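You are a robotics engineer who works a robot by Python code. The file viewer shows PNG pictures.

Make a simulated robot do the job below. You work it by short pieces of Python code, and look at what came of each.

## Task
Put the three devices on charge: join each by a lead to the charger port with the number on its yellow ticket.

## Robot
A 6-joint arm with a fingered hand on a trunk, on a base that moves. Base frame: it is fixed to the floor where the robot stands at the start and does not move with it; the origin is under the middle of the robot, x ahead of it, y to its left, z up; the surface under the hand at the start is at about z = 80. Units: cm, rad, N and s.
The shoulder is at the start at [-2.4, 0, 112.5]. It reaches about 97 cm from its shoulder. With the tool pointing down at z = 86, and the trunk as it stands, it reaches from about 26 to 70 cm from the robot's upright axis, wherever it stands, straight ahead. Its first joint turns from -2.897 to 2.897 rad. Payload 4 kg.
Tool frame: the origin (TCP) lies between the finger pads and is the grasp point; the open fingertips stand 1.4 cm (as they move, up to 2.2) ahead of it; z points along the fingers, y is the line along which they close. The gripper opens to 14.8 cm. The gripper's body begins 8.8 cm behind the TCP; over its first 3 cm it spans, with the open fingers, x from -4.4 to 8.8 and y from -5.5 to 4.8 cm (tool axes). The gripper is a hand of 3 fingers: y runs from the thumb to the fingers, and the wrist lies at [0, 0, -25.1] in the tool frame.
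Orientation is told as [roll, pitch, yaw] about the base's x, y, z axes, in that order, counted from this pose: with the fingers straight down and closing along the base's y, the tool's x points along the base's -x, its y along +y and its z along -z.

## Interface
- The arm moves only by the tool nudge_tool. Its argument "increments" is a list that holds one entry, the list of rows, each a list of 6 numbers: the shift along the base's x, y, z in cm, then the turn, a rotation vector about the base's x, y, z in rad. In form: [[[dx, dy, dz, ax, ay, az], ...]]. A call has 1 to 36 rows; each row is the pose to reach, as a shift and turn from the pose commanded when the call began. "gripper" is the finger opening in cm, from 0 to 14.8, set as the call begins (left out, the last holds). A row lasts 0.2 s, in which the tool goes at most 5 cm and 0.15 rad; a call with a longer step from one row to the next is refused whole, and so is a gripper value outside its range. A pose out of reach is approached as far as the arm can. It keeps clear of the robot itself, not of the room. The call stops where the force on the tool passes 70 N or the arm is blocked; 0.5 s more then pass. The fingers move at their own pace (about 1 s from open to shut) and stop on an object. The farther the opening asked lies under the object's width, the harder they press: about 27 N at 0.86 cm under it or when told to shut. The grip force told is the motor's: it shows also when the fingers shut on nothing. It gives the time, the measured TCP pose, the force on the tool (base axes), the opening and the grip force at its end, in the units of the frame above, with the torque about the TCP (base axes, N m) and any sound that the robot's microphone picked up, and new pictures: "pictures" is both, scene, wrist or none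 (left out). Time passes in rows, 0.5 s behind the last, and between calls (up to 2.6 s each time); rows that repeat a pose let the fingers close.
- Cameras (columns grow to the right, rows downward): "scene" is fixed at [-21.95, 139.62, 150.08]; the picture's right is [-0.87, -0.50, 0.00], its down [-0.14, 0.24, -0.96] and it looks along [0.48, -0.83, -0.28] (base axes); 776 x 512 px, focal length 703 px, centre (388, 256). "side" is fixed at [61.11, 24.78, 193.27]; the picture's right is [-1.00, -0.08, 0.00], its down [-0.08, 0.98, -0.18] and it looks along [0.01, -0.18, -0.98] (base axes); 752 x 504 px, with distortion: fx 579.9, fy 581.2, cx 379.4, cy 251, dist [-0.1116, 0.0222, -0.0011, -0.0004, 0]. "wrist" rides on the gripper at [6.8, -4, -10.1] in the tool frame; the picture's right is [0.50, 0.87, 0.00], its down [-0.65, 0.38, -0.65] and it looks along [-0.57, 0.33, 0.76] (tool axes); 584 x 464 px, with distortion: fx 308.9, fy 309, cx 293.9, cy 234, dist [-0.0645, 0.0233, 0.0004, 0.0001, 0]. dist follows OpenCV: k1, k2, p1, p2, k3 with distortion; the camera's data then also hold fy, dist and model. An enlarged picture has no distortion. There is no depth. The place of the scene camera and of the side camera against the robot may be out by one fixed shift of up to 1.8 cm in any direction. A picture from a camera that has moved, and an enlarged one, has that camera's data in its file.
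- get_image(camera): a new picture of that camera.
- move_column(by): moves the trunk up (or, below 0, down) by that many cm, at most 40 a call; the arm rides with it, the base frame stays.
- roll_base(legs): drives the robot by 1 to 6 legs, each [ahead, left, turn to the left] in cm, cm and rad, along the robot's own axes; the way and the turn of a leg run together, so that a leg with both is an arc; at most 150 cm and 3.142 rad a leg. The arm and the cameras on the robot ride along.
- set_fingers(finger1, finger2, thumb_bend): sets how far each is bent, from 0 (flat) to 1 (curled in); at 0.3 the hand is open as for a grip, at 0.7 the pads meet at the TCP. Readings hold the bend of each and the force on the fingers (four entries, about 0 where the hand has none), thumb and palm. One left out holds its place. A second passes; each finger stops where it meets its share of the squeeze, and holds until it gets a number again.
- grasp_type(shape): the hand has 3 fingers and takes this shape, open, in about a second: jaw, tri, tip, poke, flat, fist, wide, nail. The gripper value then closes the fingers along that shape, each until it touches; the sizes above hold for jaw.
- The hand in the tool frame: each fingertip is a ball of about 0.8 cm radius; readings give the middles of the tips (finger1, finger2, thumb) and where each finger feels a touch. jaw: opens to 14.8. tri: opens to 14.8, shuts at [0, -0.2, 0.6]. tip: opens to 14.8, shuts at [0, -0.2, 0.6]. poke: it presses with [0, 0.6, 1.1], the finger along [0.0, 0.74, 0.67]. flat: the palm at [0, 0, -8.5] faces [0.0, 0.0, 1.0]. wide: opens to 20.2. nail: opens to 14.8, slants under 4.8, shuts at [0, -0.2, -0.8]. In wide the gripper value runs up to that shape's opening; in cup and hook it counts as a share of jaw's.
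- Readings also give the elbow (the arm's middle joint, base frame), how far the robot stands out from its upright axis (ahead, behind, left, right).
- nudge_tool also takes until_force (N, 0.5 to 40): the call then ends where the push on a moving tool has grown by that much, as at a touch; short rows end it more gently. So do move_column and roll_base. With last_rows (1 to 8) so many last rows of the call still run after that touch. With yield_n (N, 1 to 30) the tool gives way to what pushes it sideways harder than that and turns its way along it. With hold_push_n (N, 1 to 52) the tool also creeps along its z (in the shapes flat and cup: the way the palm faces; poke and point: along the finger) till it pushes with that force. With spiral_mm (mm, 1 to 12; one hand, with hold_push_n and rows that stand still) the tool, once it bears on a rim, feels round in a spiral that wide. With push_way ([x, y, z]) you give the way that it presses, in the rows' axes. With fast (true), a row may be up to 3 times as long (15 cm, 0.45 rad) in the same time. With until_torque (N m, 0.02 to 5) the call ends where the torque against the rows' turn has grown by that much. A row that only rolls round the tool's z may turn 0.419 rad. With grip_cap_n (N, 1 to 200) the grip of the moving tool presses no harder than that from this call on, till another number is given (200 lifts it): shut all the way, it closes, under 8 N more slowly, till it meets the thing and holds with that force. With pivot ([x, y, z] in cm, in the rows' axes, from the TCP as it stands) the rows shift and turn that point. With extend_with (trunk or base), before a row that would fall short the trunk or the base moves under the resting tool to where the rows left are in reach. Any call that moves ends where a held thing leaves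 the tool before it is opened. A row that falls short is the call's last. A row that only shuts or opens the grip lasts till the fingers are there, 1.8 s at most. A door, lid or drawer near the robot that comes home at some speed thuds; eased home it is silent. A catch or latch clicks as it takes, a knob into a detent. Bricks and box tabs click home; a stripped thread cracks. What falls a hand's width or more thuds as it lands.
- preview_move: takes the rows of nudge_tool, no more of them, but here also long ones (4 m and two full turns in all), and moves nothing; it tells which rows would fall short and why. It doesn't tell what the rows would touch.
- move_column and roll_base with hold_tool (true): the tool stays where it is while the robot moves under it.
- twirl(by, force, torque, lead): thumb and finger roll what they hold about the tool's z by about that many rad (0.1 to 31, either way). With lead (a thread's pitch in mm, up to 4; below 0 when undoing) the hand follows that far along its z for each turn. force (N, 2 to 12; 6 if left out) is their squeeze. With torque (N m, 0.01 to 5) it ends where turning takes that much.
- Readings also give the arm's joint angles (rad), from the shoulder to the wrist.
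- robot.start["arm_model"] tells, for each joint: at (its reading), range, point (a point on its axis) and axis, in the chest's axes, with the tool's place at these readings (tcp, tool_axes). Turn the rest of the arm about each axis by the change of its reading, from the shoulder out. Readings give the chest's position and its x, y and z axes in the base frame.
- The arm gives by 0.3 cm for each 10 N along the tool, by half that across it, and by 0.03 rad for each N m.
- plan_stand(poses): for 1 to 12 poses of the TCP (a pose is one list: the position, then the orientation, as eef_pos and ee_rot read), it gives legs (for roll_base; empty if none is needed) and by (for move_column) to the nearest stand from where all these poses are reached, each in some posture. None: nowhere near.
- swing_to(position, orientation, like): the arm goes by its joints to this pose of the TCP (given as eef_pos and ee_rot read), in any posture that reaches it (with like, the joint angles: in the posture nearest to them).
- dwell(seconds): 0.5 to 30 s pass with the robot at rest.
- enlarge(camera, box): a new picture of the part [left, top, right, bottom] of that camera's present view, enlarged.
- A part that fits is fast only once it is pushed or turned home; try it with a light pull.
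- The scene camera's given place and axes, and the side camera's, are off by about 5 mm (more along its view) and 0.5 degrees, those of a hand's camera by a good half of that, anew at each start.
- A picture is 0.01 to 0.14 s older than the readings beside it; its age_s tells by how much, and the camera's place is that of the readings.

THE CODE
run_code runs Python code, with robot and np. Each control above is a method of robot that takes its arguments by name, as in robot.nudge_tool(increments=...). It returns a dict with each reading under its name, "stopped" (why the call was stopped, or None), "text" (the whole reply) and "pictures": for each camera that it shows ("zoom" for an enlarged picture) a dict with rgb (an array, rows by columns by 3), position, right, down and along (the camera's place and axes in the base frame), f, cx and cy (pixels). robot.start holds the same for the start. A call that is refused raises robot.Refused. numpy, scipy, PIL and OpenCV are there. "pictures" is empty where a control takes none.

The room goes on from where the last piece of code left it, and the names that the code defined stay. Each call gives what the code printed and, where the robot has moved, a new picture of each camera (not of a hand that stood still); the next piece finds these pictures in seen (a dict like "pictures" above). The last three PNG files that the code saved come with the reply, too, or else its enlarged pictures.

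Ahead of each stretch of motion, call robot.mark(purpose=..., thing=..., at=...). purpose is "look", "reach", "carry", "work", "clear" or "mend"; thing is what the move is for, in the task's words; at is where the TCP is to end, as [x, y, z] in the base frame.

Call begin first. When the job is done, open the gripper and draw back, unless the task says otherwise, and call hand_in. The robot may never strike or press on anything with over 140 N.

Request:
begin()

```text
The code runs in /workdir/runs/start0.
t: 0.0
eef_pos: [34.2, -5.5, 131.09]
ee_rot: [-0.001, 0.0, -0.001]
contact_force: [0.1, 0.7, 0.4]
wrist_torque: [0.01, 0.0, 0.01]
gripper_width: 14.8
gripper_force: 0.0
shape: jaw
bend: [0.3, 0.3, 0.3]
finger forces: [0.0, 0.0, 0.0, 0.0, 0.1, 0.0]
fingertips: [[6.99, 4.17, 0.53], [-7.13, 4.09, 0.64], [0.05, -8.21, 0.6]]
joint angles: [0.178, -0.161, 0.0, 1.536, 0.024, 1.635, -1.747]
elbow: [0.45, 0.02, 150.18]
trunk travel left (down, up): [-27.5, 4.2]
robot x, y, heading: [-0.29, 0.08, -0.003]
stands out: [42.4, 27.8, 35.2, 26.0]
chest position: [-5.34, 0.06, 112.96]
chest axes: [[0.9912, 0.0, -0.1322], [0.0, 1.0, 0.0], [0.1322, 0.0, 0.9912]]
at 0 s; pictures: scene, wrist, side
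```

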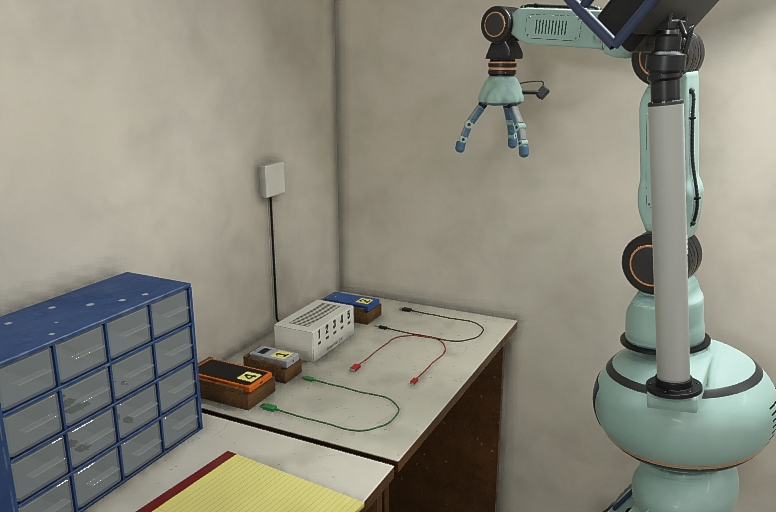

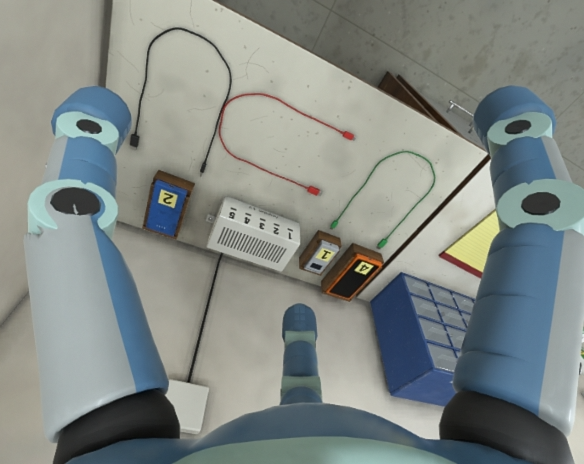

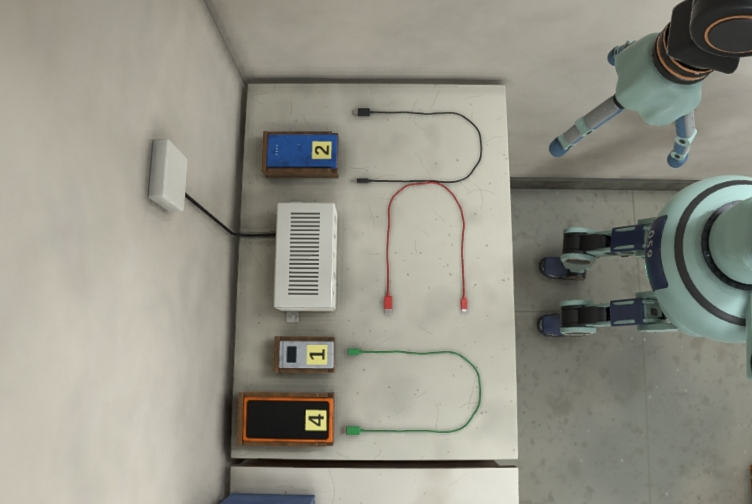

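```python
import numpy as np, cv2
from PIL import Image
print(robot.start.keys())
for k,v in robot.start['pictures'].items():
    print(k,{a:b for a,b in v.items() if a!='rgb'})
print(robot.start['arm_model'])
def save(p,name):
    Image.fromarray(np.asarray(p['rgb']).astype(np.uint8)).save(name)
z1=robot.enlarge(camera='scene',box=[190,270,400,410])['pictures']['zoom']
z2=robot.enlarge(camera='side',box=[230,90,520,280])['pictures']['zoom']
z3=robot.enlarge(camera='side',box=[230,270,520,460])['pictures']['zoom']
print({a:b for a,b in z1.items() if a!='rgb'}, z1['rgb'].shape)
```

```text
dict_keys(['stopped', 'text', 't', 'eef_pos', 'ee_rot', 'contact_force', 'wrist_torque', 'gripper_width', 'gripper_force', 'shape', 'bend', 'finger forces', 'fingertips', 'joint angles', 'elbow', 'trunk travel left (down, up)', 'robot x, y, heading', 'stands out', 'chest position', 'chest axes', 'pictures', 'arm_model'])
scene {'position': array([-21.95, 139.62, 150.08]), 'right': array([-0.8665, -0.4993,  0.    ]), 'down': array([-0.1405,  0.2439, -0.9596]), 'along': array([ 0.4791, -0.8314, -0.2815]), 'f': 703.4, 'cx': 388.0, 'cy': 256.0, 'age_s': 0.023}
wrist {'position': array([ 27.15,  -9.42, 141.17]), 'right': array([-0.4989,  0.8667, -0.0027]), 'down': array([0.6551, 0.3791, 0.6536]), 'along': array([ 0.5675,  0.3242, -0.7569]), 'f': 308.9, 'cx': 293.9, 'cy': 234.0, 'fy': 309.0, 'dist': array([-0.0645,  0.0233,  0.0004,  0.0001,  0.    ]), 'model': 'radial', 'age_s': 0.043}
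side {'position': array([ 61.11,  24.78, 193.27]), 'right': array([-0.997 , -0.0779,  0.    ]), 'down': array([-0.0767,  0.9813, -0.1765]), 'along': array([ 0.0138, -0.176 , -0.9843]), 'f': 579.9, 'cx': 379.4, 'cy': 251.0, 'fy': 581.2, 'dist': array([-0.1116,  0.0222, -0.0011, -0.0004,  0.    ]), 'model': 'radial', 'age_s': 0.048}
{'at': [0.17872, -0.16005, 0.0, 1.53537, 0.02356, 1.63502, -1.74655], 'range': [[-2.86234, 2.86234], [-1.46608, 2.05949], [0.0, 0.0], [0.03491, 2.56563], [-2.86234, 2.86234], [-2.00713, 2.00713], [-3.00197, 3.00197]], 'point': [[3.0, 0.0, -16.75], [3.0, 0.0, 0.0], [1.24, 0.32, 11.09], [0.82, 0.39, 37.57], [10.77, -1.4, 43.44], [33.46, -5.5, 48.01], [34.39, -5.5, 41.07]], 'axis': [[0.0, 0.0, -1.0], [0.1778, 0.9841, 0.0], [0.0, 0.0, 0.0], [0.1778, 0.9841, 0.0], [0.9654, -0.1744, 0.1941], [0.1732, 0.9846, 0.0232], [0.1327, 0.0, -0.9912]], 'slides': [False, False, False, False, False, False, False], 'tcp': [36.79, -5.5, 23.16], 'tool_axes': [[-0.9912, -0.0001, -0.1327], [-0.0001, 1.0, 0.0], [0.1327, 0.0, -0.9912]]}
{'position': array([-21.95, 139.62, 150.08]), 'right': array([-0.8665, -0.4993,  0.    ]), 'down': array([-0.1405,  0.2439, -0.9596]), 'along': array([ 0.4791, -0.8314, -0.2815]), 'f': 2572.3, 'cx': 728.1, 'cy': -51.2, 'age_s': 0.023} (512, 776, 3)
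at 0 s; pictures: 002_zoom.png, 003_zoom.png, 004_zoom.png
```

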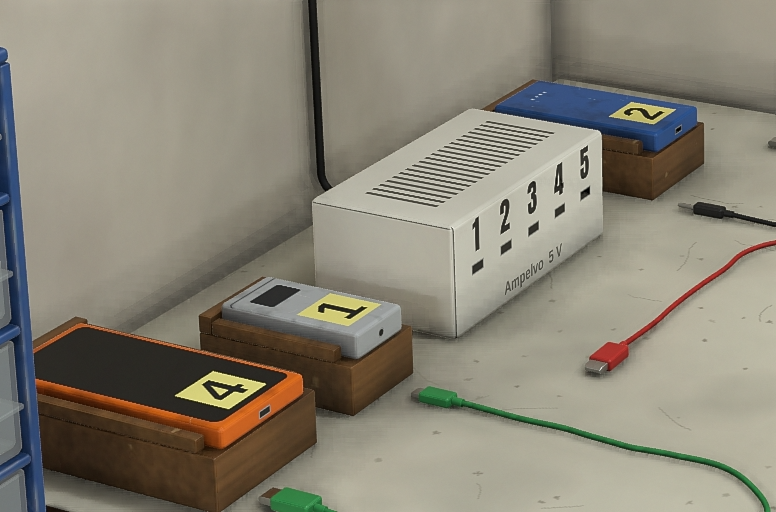

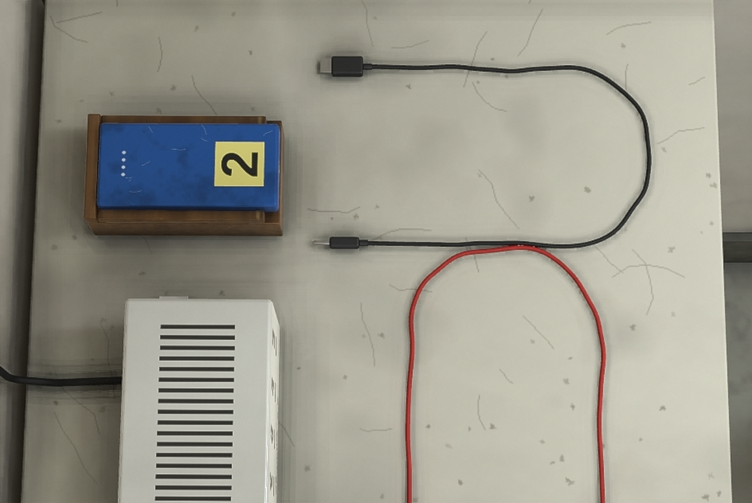

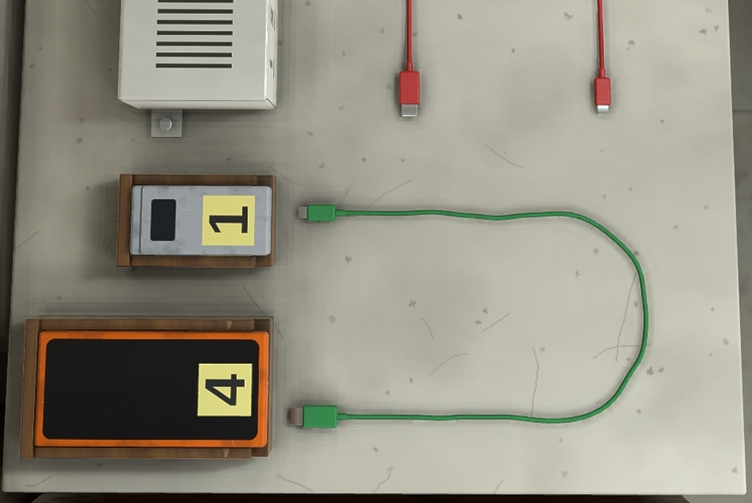

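```python
def zoom(cam,cx,cy,w,name=None,up=1):
    W,H={'scene':(776,512),'side':(752,504),'wrist':(584,464)}[cam]
    h=w*H/W
    p=robot.enlarge(camera=cam,box=[cx-w/2,cy-h/2,cx+w/2,cy+h/2])['pictures']['zoom']
    if name: save(p,name)
    return p
zs4=zoom('scene',268,385,60)
zs2=zoom('scene',378,312,60)
zsc=zoom('scene',333,335,70)
```

```text
at 0 s; pictures: 005_zoom.png, 006_zoom.png, 007_zoom.png
```

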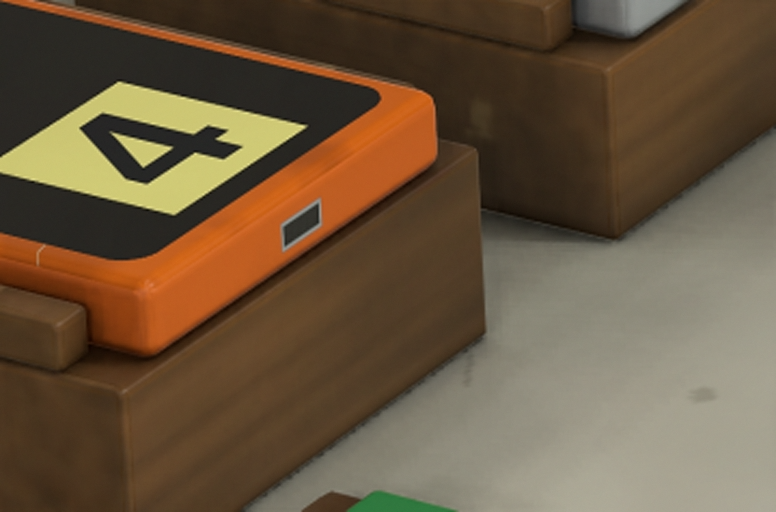

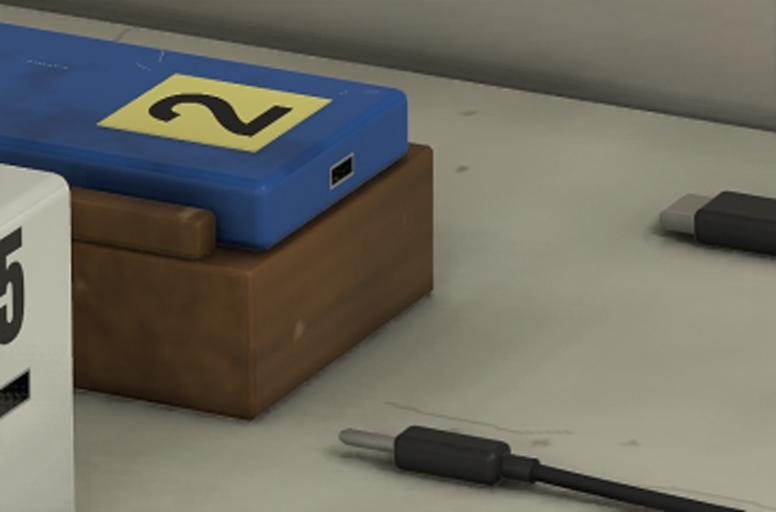

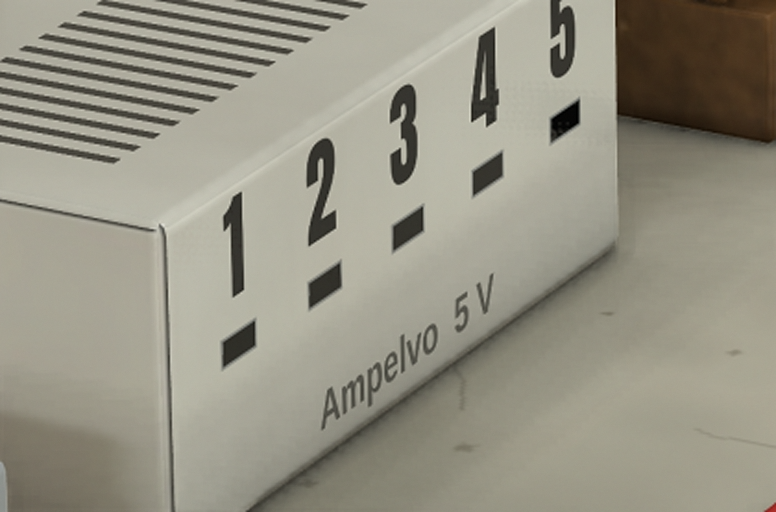

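```python
zk=zoom('side',362,180,50)
zr=zoom('side',464,304,50)
zg=zoom('side',354,352,50)
```

```text
at 0 s; pictures: 008_zoom.png, 009_zoom.png, 010_zoom.png
```

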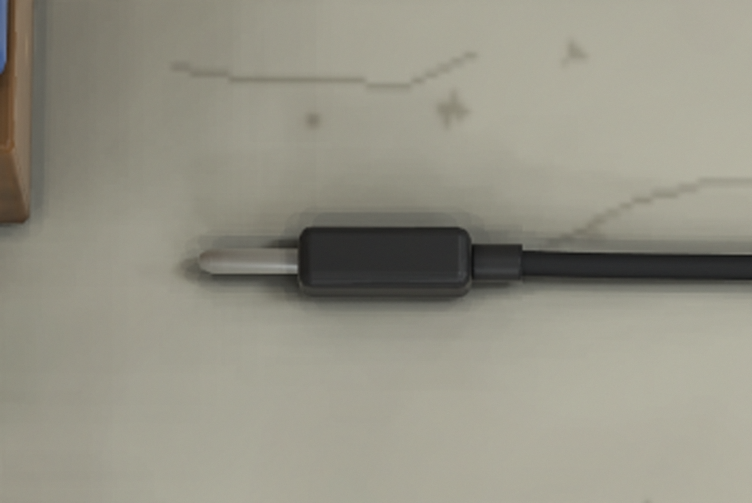

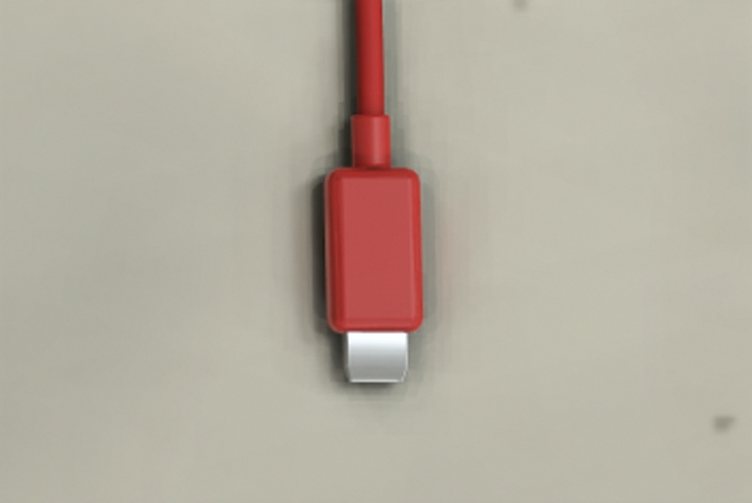

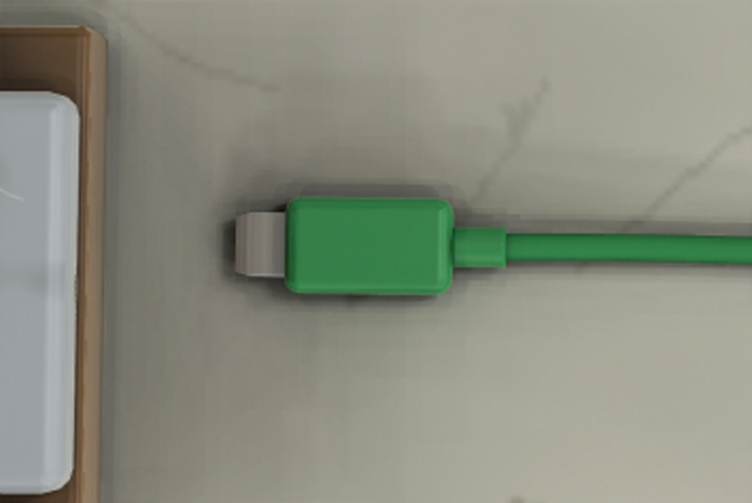

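```python
zkA=zoom('side',361,112,50)
zrA=zoom('side',389,304,50)
zgA=zoom('side',351,430,50)
```

```text
at 0 s; pictures: 011_zoom.png, 012_zoom.png, 013_zoom.png
```

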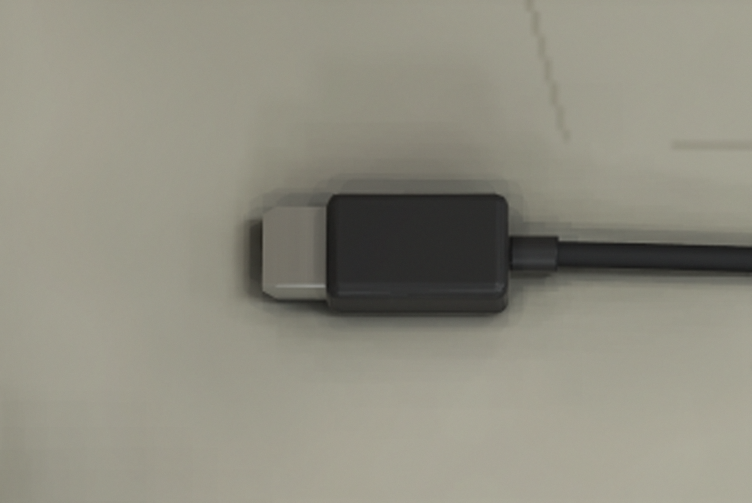

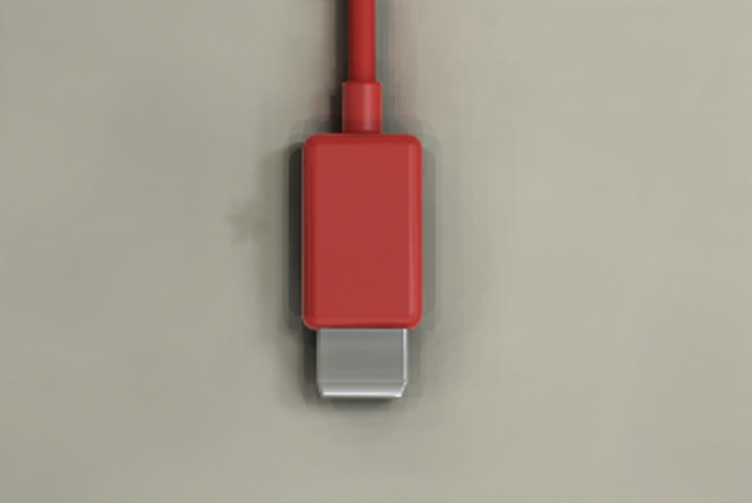

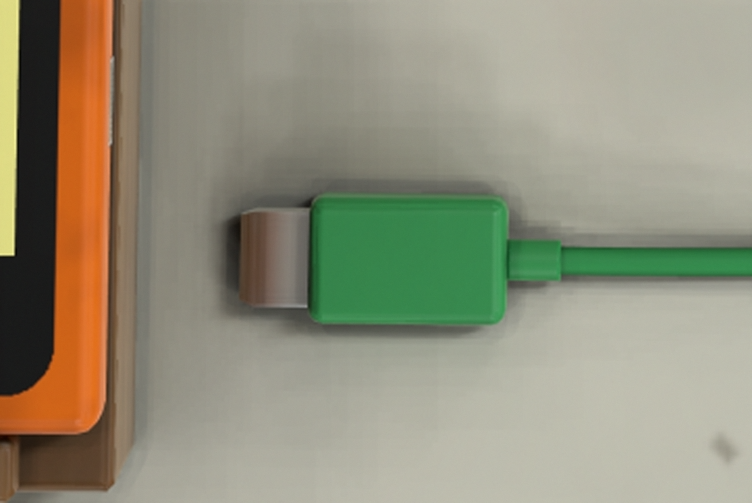

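```python
s1=zoom('scene',298,370,50)
s2=zoom('scene',385,374,85)
s3=zoom('scene',268,405,40)
```

```text
at 0 s; pictures: 014_zoom.png, 015_zoom.png, 016_zoom.png
```

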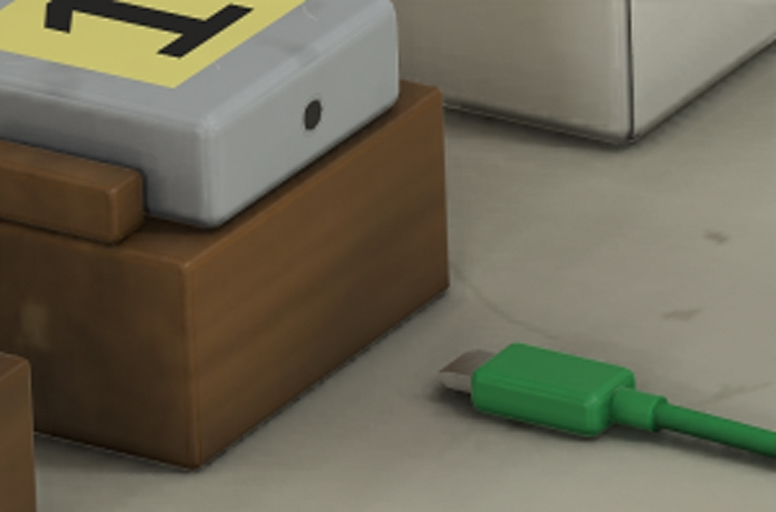

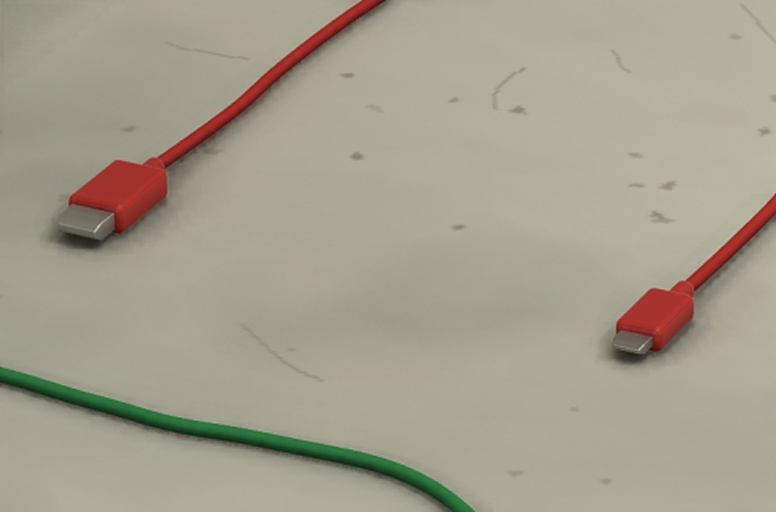

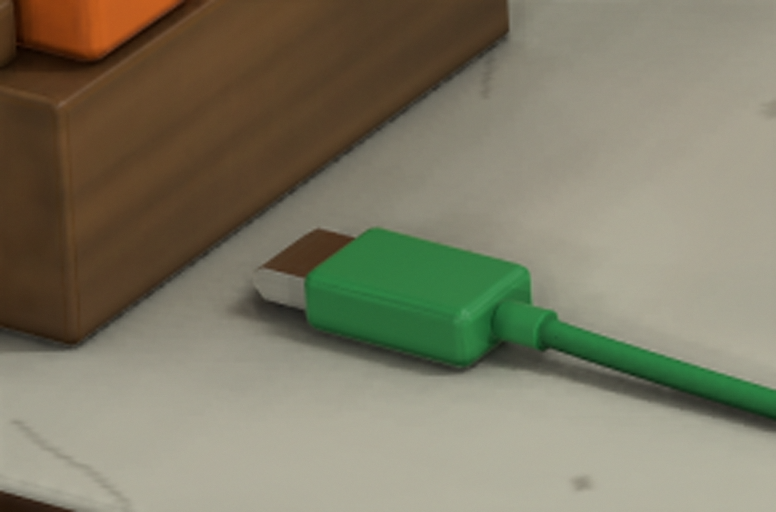

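```python
h1=zoom('scene',497,105,190)
h2=zoom('side',630,110,200)
h3=zoom('wrist',280,190,360)
```

```text
at 0 s; pictures: 017_zoom.png, 018_zoom.png, 019_zoom.png
```

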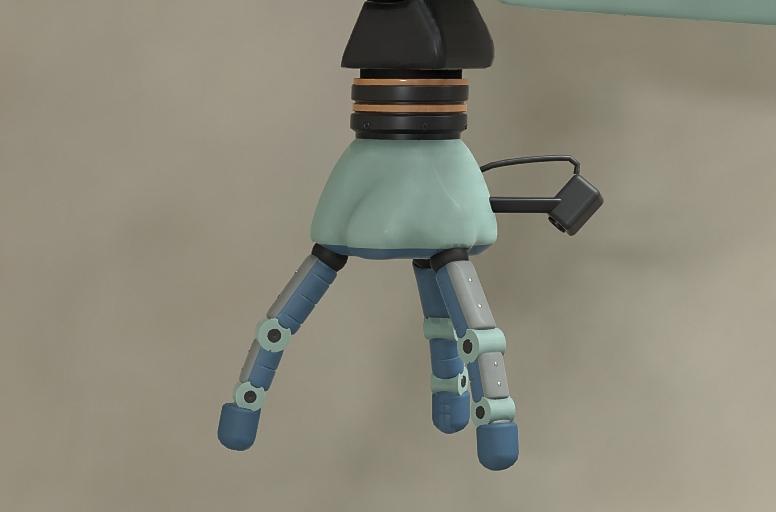

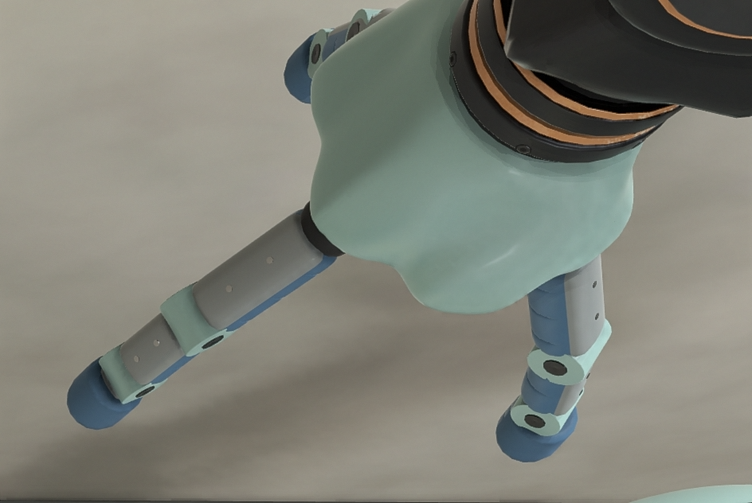

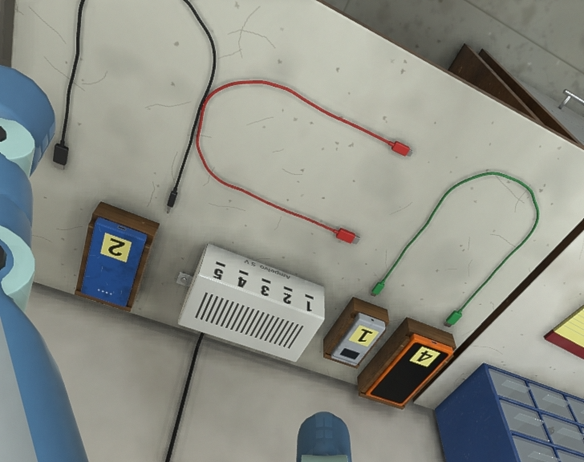

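```python
from scipy.spatial.transform import Rotation as Rot
from scipy.optimize import least_squares
def camR(p): 
    R=np.stack([p['right'],p['down'],p['along']],1).astype(float)
    U,_,Vt=np.linalg.svd(R); return U@Vt
def nrm(p,uv):
    uv=np.atleast_2d(np.array(uv,float))
    fy=p.get('fy',p['f'])
    if 'dist' in p and p['dist'] is not None:
        K=np.array([[p['f'],0,p['cx']],[0,fy,p['cy']],[0,0,1]])
        return cv2.undistortPointsIter(uv.reshape(-1,1,2),K,np.array(p['dist'],float),None,None,(3,50,1e-10)).reshape(-1,2)
    return np.stack([(uv[:,0]-p['cx'])/p['f'],(uv[:,1]-p['cy'])/fy],1)
def proj0(p,X,pose=None):
    X=np.atleast_2d(np.array(X,float))
    C,R=pose if pose is not None else (np.array(p['position']),camR(p))
    Y=(X-C)@R
    fy=p.get('fy',p['f'])
    K=np.array([[p['f'],0,p['cx']],[0,fy,p['cy']],[0,0,1]])
    d=np.array(p['dist'],float) if 'dist' in p else np.zeros(5)
    return cv2.projectPoints(Y.reshape(-1,1,3),np.zeros(3),np.zeros(3),K,d)[0].reshape(-1,2)
def onz0(p,uv,z):
    n=nrm(p,uv); d=np.c_[n,np.ones(len(n))]@camR(p).T
    C=np.array(p['position']); return C+d*((z-C[2])/d[:,2:3])
P0=robot.start['pictures']
for nm,uv in dict(t2=(322,150),t1=(317,354),t4=(316,420)).items():
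    print(nm,onz0(P0['side'],uv,85))
def fitquad(mask,img_score=None):
    cs,_=cv2.findContours(mask.astype(np.uint8),cv2.RETR_EXTERNAL,cv2.CHAIN_APPROX_NONE)
    c=max(cs,key=cv2.contourArea)
    hull=cv2.convexHull(c)
    e=1.0
    while True:
        q=cv2.approxPolyDP(hull,e,True)
        if len(q)<=4: break
        e*=1.2
    q=q.reshape(-1,2).astype(float); c=c.reshape(-1,2).astype(float)
    L=[]
    for i in range(4):
        a,b=q[i],q[(i+1)%4]; t=(b-a); l=np.linalg.norm(t); t/=l; n=np.array([-t[1],t[0]])
        s=(c-a)@t; d=(c-a)@n
        m=(s>.12*l)&(s<.88*l)&(abs(d)<4)
        pts=c[m]; mu=pts.mean(0); _,_,V=np.linalg.svd(pts-mu); nn=V[1]
        if nn@(mu-q.mean(0))<0: nn=-nn
        L.append((nn,nn@mu+0.5*max(abs(nn))))
    out=[]
    for i in range(4):
        out.append(np.linalg.solve(np.stack([L[i-1][0],L[i][0]]),[L[i-1][1],L[i][1]]))
    return np.array(out)
def ymask(rgb):
    r=rgb.astype(float); s=cv2.GaussianBlur(np.minimum(r[...,0],r[...,1])-r[...,2],(0,0),1.0)
    g=cv2.GaussianBlur(r[...,1],(0,0),1.0)
    hi=np.percentile(s[(s>40)&(g>140)],60)
    return (s>0.55*hi)&(g>0.68*np.median(g[(s>0.8*hi)&(g>140)]))
T={}
approx={'t2':onz0(P0['side'],(322,150),85)[0],'t1':onz0(P0['side'],(317,354),85)[0],'t4':onz0(P0['side'],(316,420),85)[0]}
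tiles=[]
for cam,w in (('side',50),('scene',50),('wrist',50)):
    row=[]
    for nm,X in approx.items():
        uv=proj0(P0[cam],X)[0]
        p=zoom(cam,uv[0],uv[1],w)
        q=fitquad(ymask(p['rgb']))
        T[cam,nm]=(p,q)
        im=p['rgb'].copy()
        for a in q: cv2.circle(im,(int(a[0]),int(a[1])),5,(255,0,0),1)
        row.append(cv2.resize(im,(500,340)))
    tiles.append(np.hstack(row))
Image.fromarray(np.vstack(tiles)).save('t.png')
```

```text
t2 [[ 75.44140103 -13.75992645  85.        ]]
t1 [[72.61355877 25.55713986 85.        ]]
t4 [[71.70689659 37.46038023 85.        ]]
at 0 s; pictures: t.png
```

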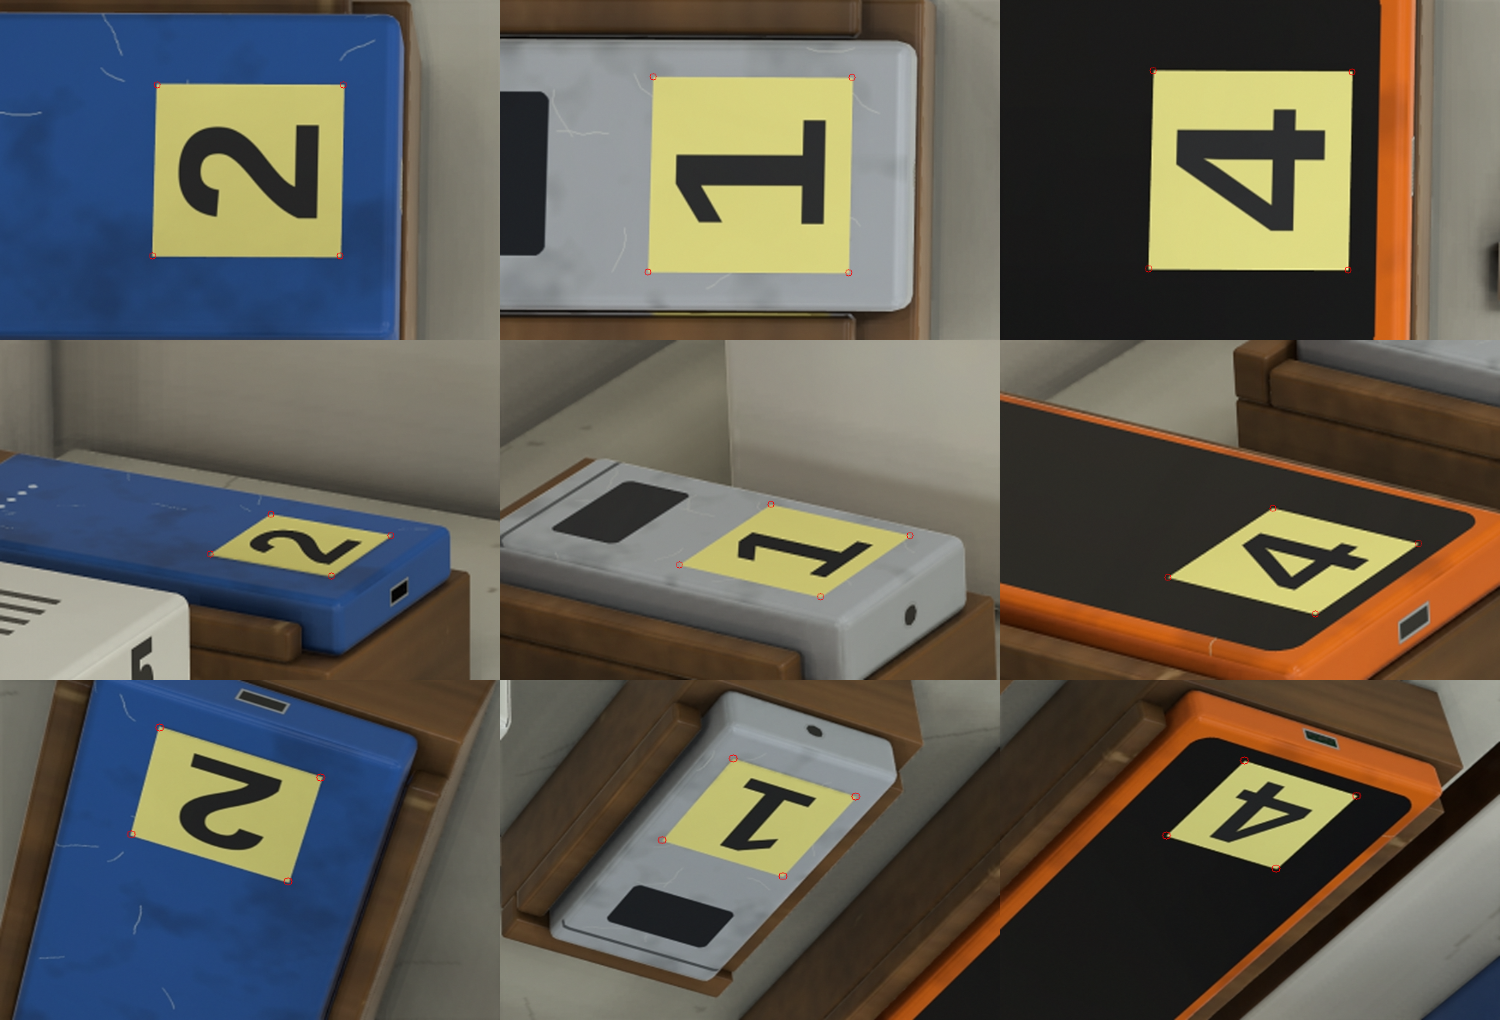

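```python
OBS=[]  # dict(cam, pic, name, uv, sig)
def addobs(cam,p,name,uv,sig=1.0,tool=None):
    OBS.append(dict(cam=cam,C=np.array(p['position'],float),R=camR(p),n=nrm(p,uv)[0],f=p['f'],name=name,sig=sig))
def order_ticket(p,q):
    W=onz0(p,q,85); c=W.mean(0); out={}
    for w,u in zip(W,q):
        out[('f' if w[0]>c[0] else 'n')+('l' if w[1]>c[1] else 'r')]=u
    assert len(out)==4
    return out
for (cam,nm),(p,q) in T.items():
    for k,u in order_ticket(p,q).items(): addobs(cam,p,nm+k,u,1.5)
def tri(obs,cal=None):
    A=np.zeros((3,3));b=np.zeros(3)
    for o in obs:
        C,R=(o['C'],o['R']) if cal is None else cal(o['cam'],o['C'],o['R'])
        d=R@np.r_[o['n'],1]; d/=np.linalg.norm(d); M=np.eye(3)-np.outer(d,d); A+=M; b+=M@C
    return np.linalg.solve(A,b)
for nm in sorted({o['name'] for o in OBS}):
    oo=[o for o in OBS if o['name']==nm]
    print(nm,*[np.round(tri([o for o in oo if o['cam'] in cs]),2) for cs in (('side','scene'),('side','wrist'),('scene','wrist'))])
zwc=zoom('wrist',263,216,80)
zsc=zoom('scene',333,335,50)
```

```text
t1fl [74.02 27.25 84.08] [74.4  27.73 83.61] [73.45 27.27 84.33]
t1fr [74.27 23.68 84.07] [74.69 24.13 83.57] [73.72 23.68 84.32]
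t1nl [70.25 26.98 84.06] [70.6  27.46 83.58] [69.68 27.   84.32]
t1nr [70.5  23.41 84.05] [70.89 23.85 83.53] [69.95 23.41 84.31]
t2fl [ 76.86 -12.68  83.76] [ 77.58 -12.71  83.09] [ 76.45 -12.87  84.06]
t2fr [ 77.13 -16.25  83.72] [ 77.85 -16.32  83.08] [ 76.75 -16.45  84.02]
t2nl [ 73.11 -12.97  83.74] [ 73.8  -13.01  83.04] [ 72.74 -13.16  84.03]
t2nr [ 73.39 -16.54  83.69] [ 74.07 -16.62  83.03] [ 73.04 -16.75  83.99]
t4fl [73.17 39.21 83.94] [73.42 39.77 83.54] [72.54 39.28 84.18]
t4fr [73.42 35.64 83.92] [73.72 36.17 83.5 ] [72.81 35.69 84.17]
t4nl [69.4  38.94 83.91] [69.62 39.5  83.51] [68.77 39.02 84.18]
t4nr [69.65 35.37 83.9 ] [69.92 35.91 83.46] [69.04 35.42 84.16]
at 0 s; pictures: 029_zoom.png, 030_zoom.png
```

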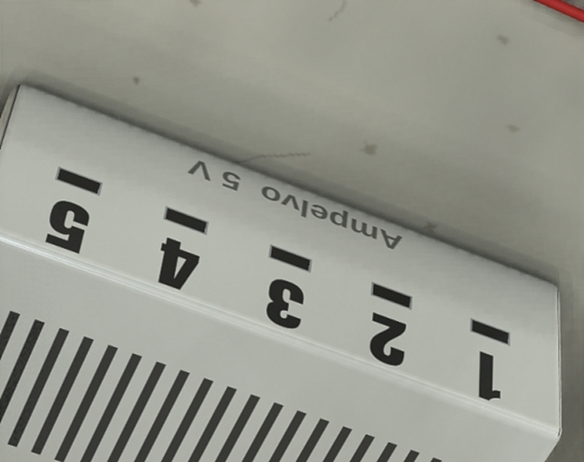

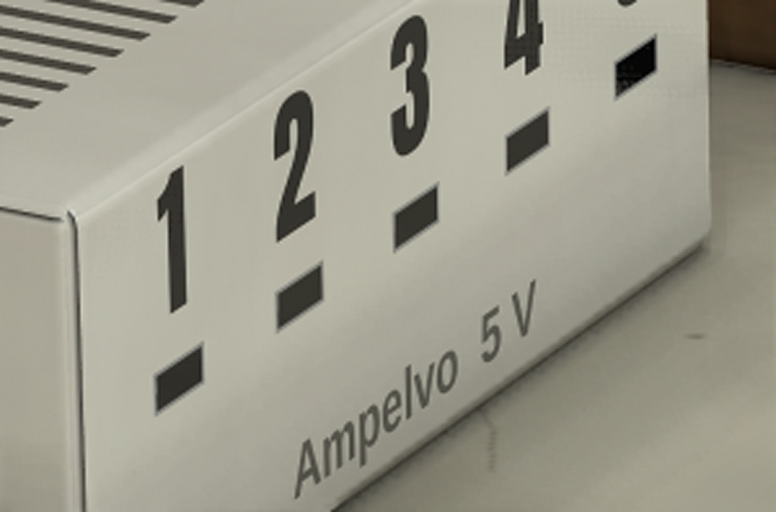

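```python
def blob(p,uv,r=30,dark=True):
    g=cv2.cvtColor(p['rgb'],cv2.COLOR_RGB2GRAY).astype(float)
    g=cv2.GaussianBlur(g,(0,0),0.8)
    u,v=int(uv[0]),int(uv[1])
    sub=g[max(v-r,0):v+r,max(u-r,0):u+r]
    lo=np.median(g[v-2:v+3,u-2:u+3]); hi=np.percentile(sub,85)
    m=(g<(lo+hi)/2).astype(np.uint8)
    n,lab=cv2.connectedComponents(m,connectivity=4)
    mm=lab==lab[v,u]
    ys,xs=np.nonzero(mm)
    return np.array([xs.mean(),ys.mean()]),mm
for i,(a,b) in enumerate(zip([(490,332),(391,295),(290,258),(186,220),(79,181)],[(178,379),(299,297),(416,217),(527,142),(635,67)])):
    ca,ma=blob(zwc,a); cb,mb=blob(zsc,b)
    print(i+1,ca,ma.sum(),cb,mb.sum())
    addobs('wrist',zwc,'c%d'%(i+1),ca,1.0); addobs('scene',zsc,'c%d'%(i+1),cb,1.0)
# device sockets in the ticket pictures
pts={('scene','t2'):(399,591-340),('scene','t1'):(910-500,615-340),('scene','t4'):(1414-1000,622-340),
     ('wrist','t2'):(263,701-680),('wrist','t1'):(814-500,731-680),('wrist','t4'):(1321-1000,739-680)}
for (cam,nm),uv in pts.items():
    p=T[cam,nm][0]; H,W=p['rgb'].shape[:2]
    c,m=blob(p,(uv[0]*W/500,uv[1]*H/340),r=22)
    print(cam,nm,c,m.sum())
    if m.sum()<2000: addobs(cam,p,'d'+nm[1],c,1.0)
def toolR(rot):
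    return Rot.from_euler('xyz',rot).as_matrix()@np.diag([-1,1,-1.])
S=robot.start
Rt=toolR(S['ee_rot']); tips=np.array(S['eef_pos'])+np.array(S['fingertips'])@Rt.T
print(tips)
ims=[]
for cam in ('scene','side','wrist'):
    row=[]
    for X in tips:
        uv=proj0(P0[cam],X)[0]; w={'scene':40,'side':70,'wrist':150}[cam]
        W,H={'scene':(776,512),'side':(752,504),'wrist':(584,464)}[cam]
        uv=np.clip(uv,[w/2,w/2],[W-w/2,H-w/2])
        p=zoom(cam,uv[0],uv[1],w); im=p['rgb'].copy()
        u=proj0(p,X)[0]; r=0.8*p['f']/((X-p['position'])@p['along'])
        cv2.circle(im,(int(u[0]),int(u[1])),int(r),(255,0,0),1); cv2.circle(im,(int(u[0]),int(u[1])),2,(255,0,0),1)
        T[cam,'tip%d'%len(row)]=(p,None)
        row.append(cv2.resize(im,(500,int(500*H/W))))
    ims.append(np.hstack(row))
Image.fromarray(np.vstack(ims)).save('t.png')
```

```text
1 [489.71095571 331.41491841] 429 [178.75960987 378.52954676] 1743
2 [391.11135857 295.26057906] 449 [299.2160383  296.44344704] 1671
3 [289.7130621  258.03211991] 467 [415.45678233 217.10725552] 1585
4 [185.48373984 219.99390244] 492 [526.99669312 140.48214286] 1512
5 [ 78.43137255 180.70196078] 510 [635.49925926  66.34814815] 1350
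scene t2 [619.07808564 379.03778338] 397
scene t1 [636.56038647 414.03140097] 414
scene t4 [642.08308605 425.14737883] 1011
wrist t2 [306.16793893  28.48473282] 524
wrist t1 [367.12953368  68.92746114] 193
wrist t4 [374.46084337  79.57228916] 332
[[ 27.21417296  -1.32354417 130.55583027]
 [ 41.33408579  -1.41777409 130.44591032]
 [ 34.14178943 -13.71054179 130.4982103 ]]
at 0 s; pictures: t.png
```

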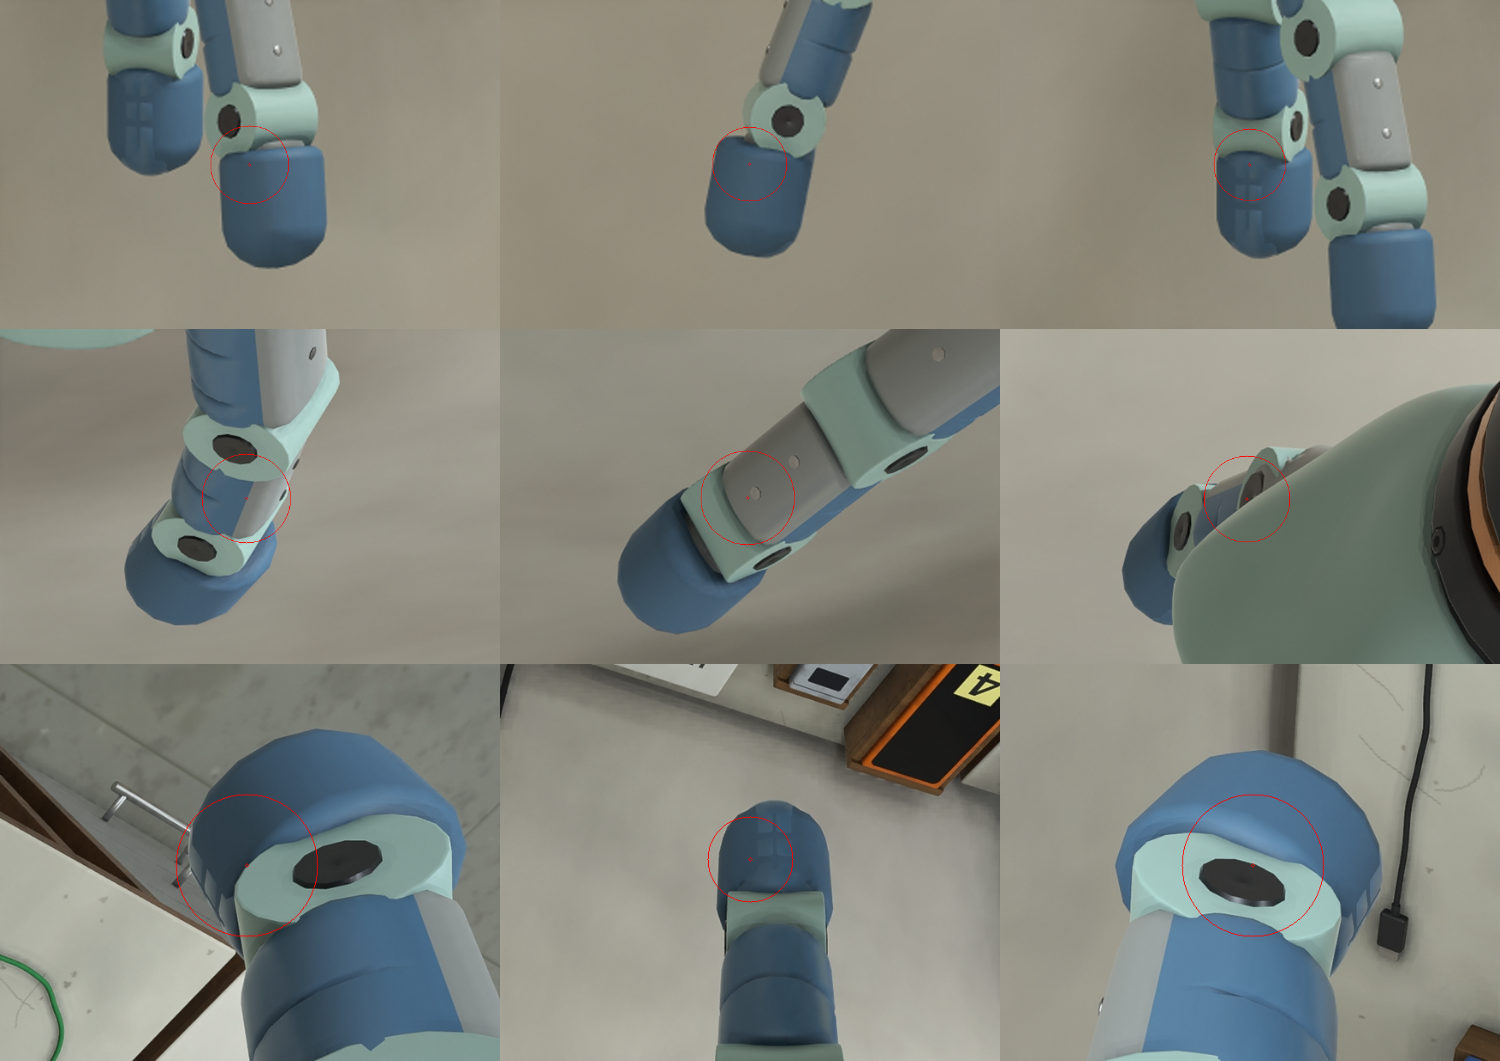

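```python
for nm in ['c1','c2','c3','c4','c5','d1','d2','d4']:
    print(nm,np.round(tri([o for o in OBS if o['name']==nm]),2))
hs=zoom('scene',492,130,100)
hd=zoom('side',620,125,160)
Image.fromarray(cv2.resize(hs['rgb'],None,fx=2,fy=2,interpolation=cv2.INTER_CUBIC)).save('a.png')
Image.fromarray(cv2.resize(hd['rgb'],None,fx=2,fy=2,interpolation=cv2.INTER_CUBIC)).save('b.png')
```

```text
c1 [69.54 13.79 83.32]
c2 [69.81 10.18 83.3 ]
c3 [70.09  6.56 83.28]
c4 [70.37  2.95 83.26]
c5 [70.64 -0.67 83.25]
d1 [68.68 25.13 83.37]
d2 [ 71.75 -15.05  83.16]
d4 [67.77 37.15 83.43]
at 0 s; pictures: a.png, b.png
```

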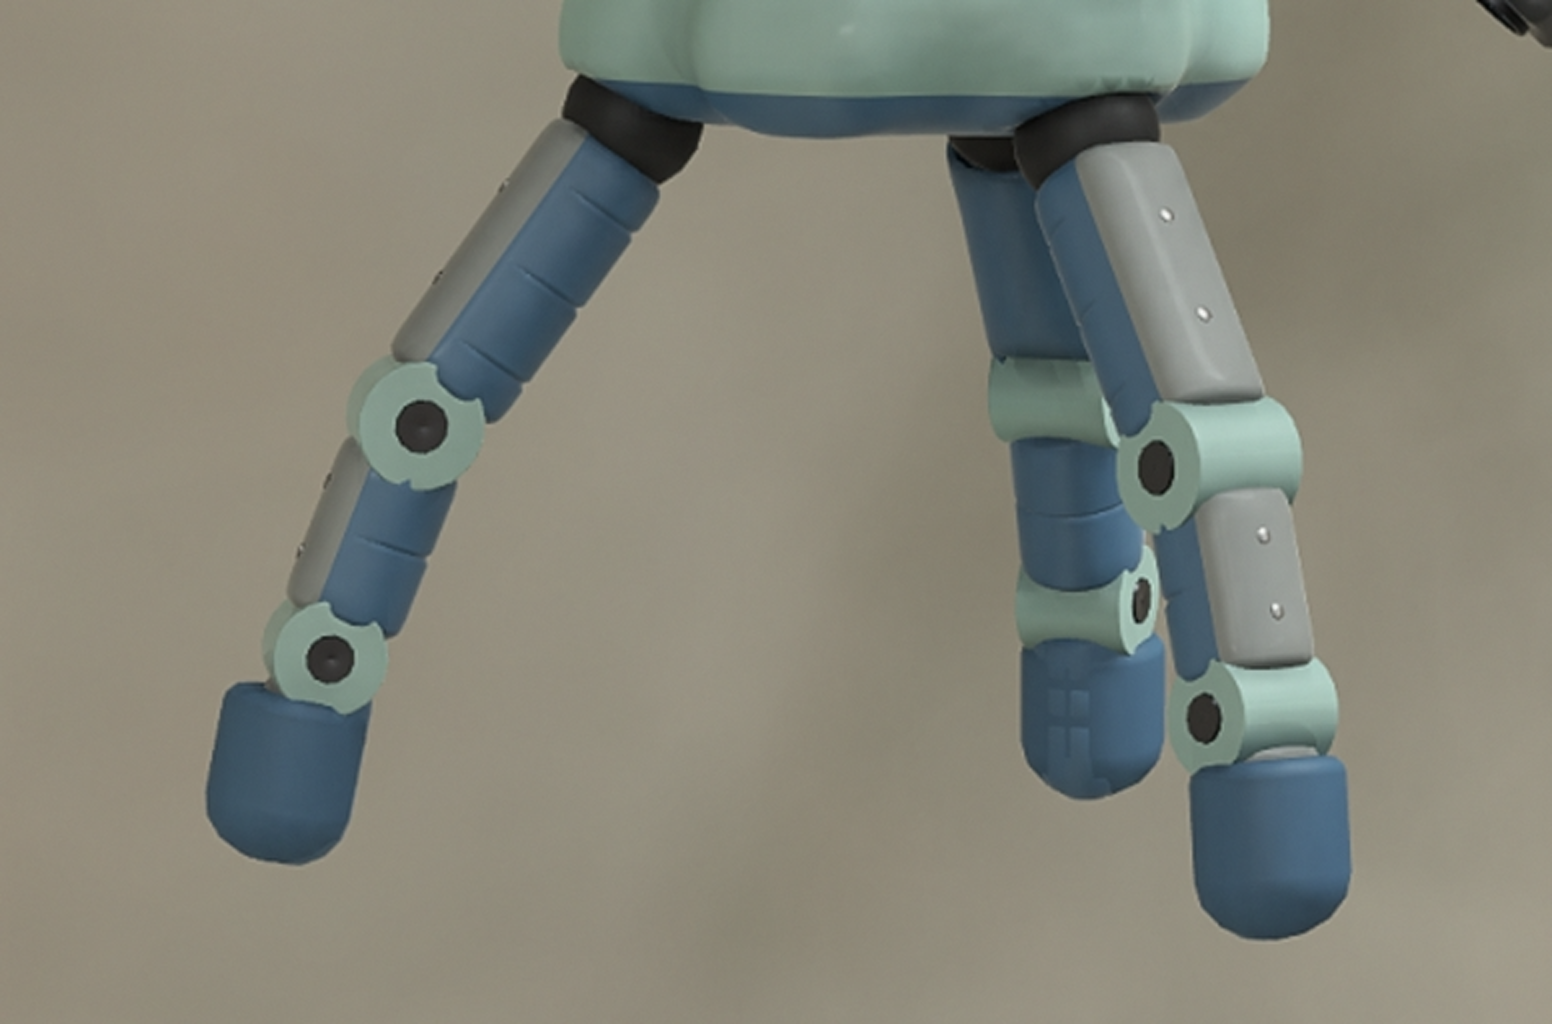

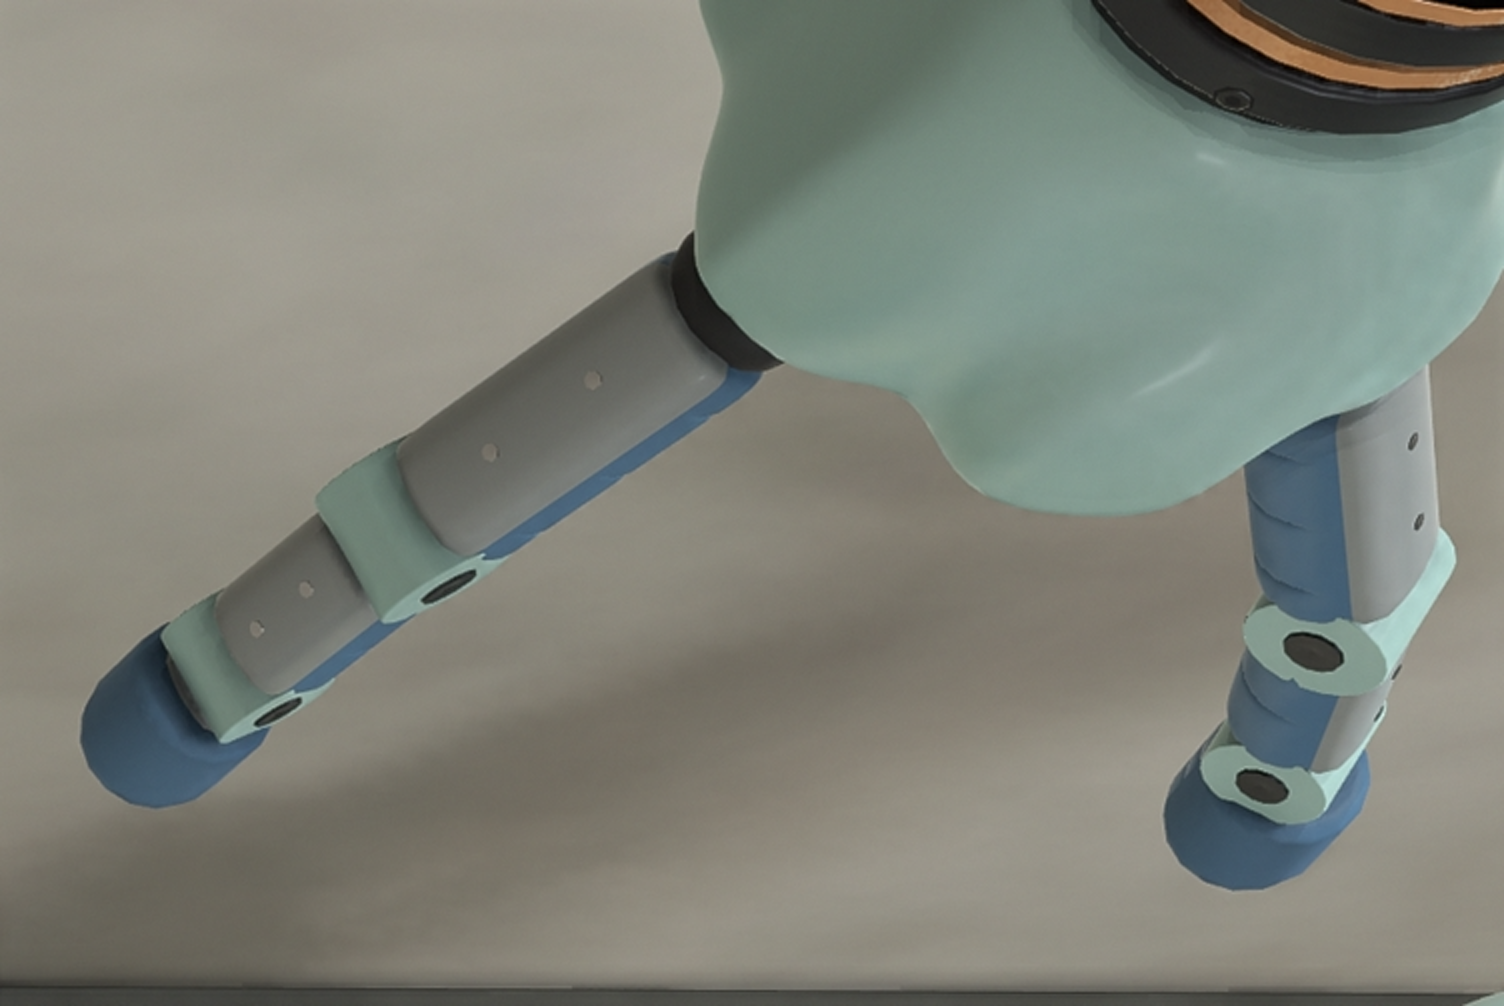

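```python
wl=zoom('wrist',95,160,190); wr=zoom('wrist',489,160,190)
Image.fromarray(np.hstack([wl['rgb'],wr['rgb']])).save('a.png')
print(robot.plan_stand(poses=[[65.5,37,84.5,0,-0.4,-0.45],[67,-23,81,0,-0.4,-0.45],[45,16,81,0.4,0,1.1]])['text'])
```

```text
legs: [[15.0, 7.5, 0.0]]
by: 0.0
at 0 s; pictures: scene, wrist, side, a.png
```

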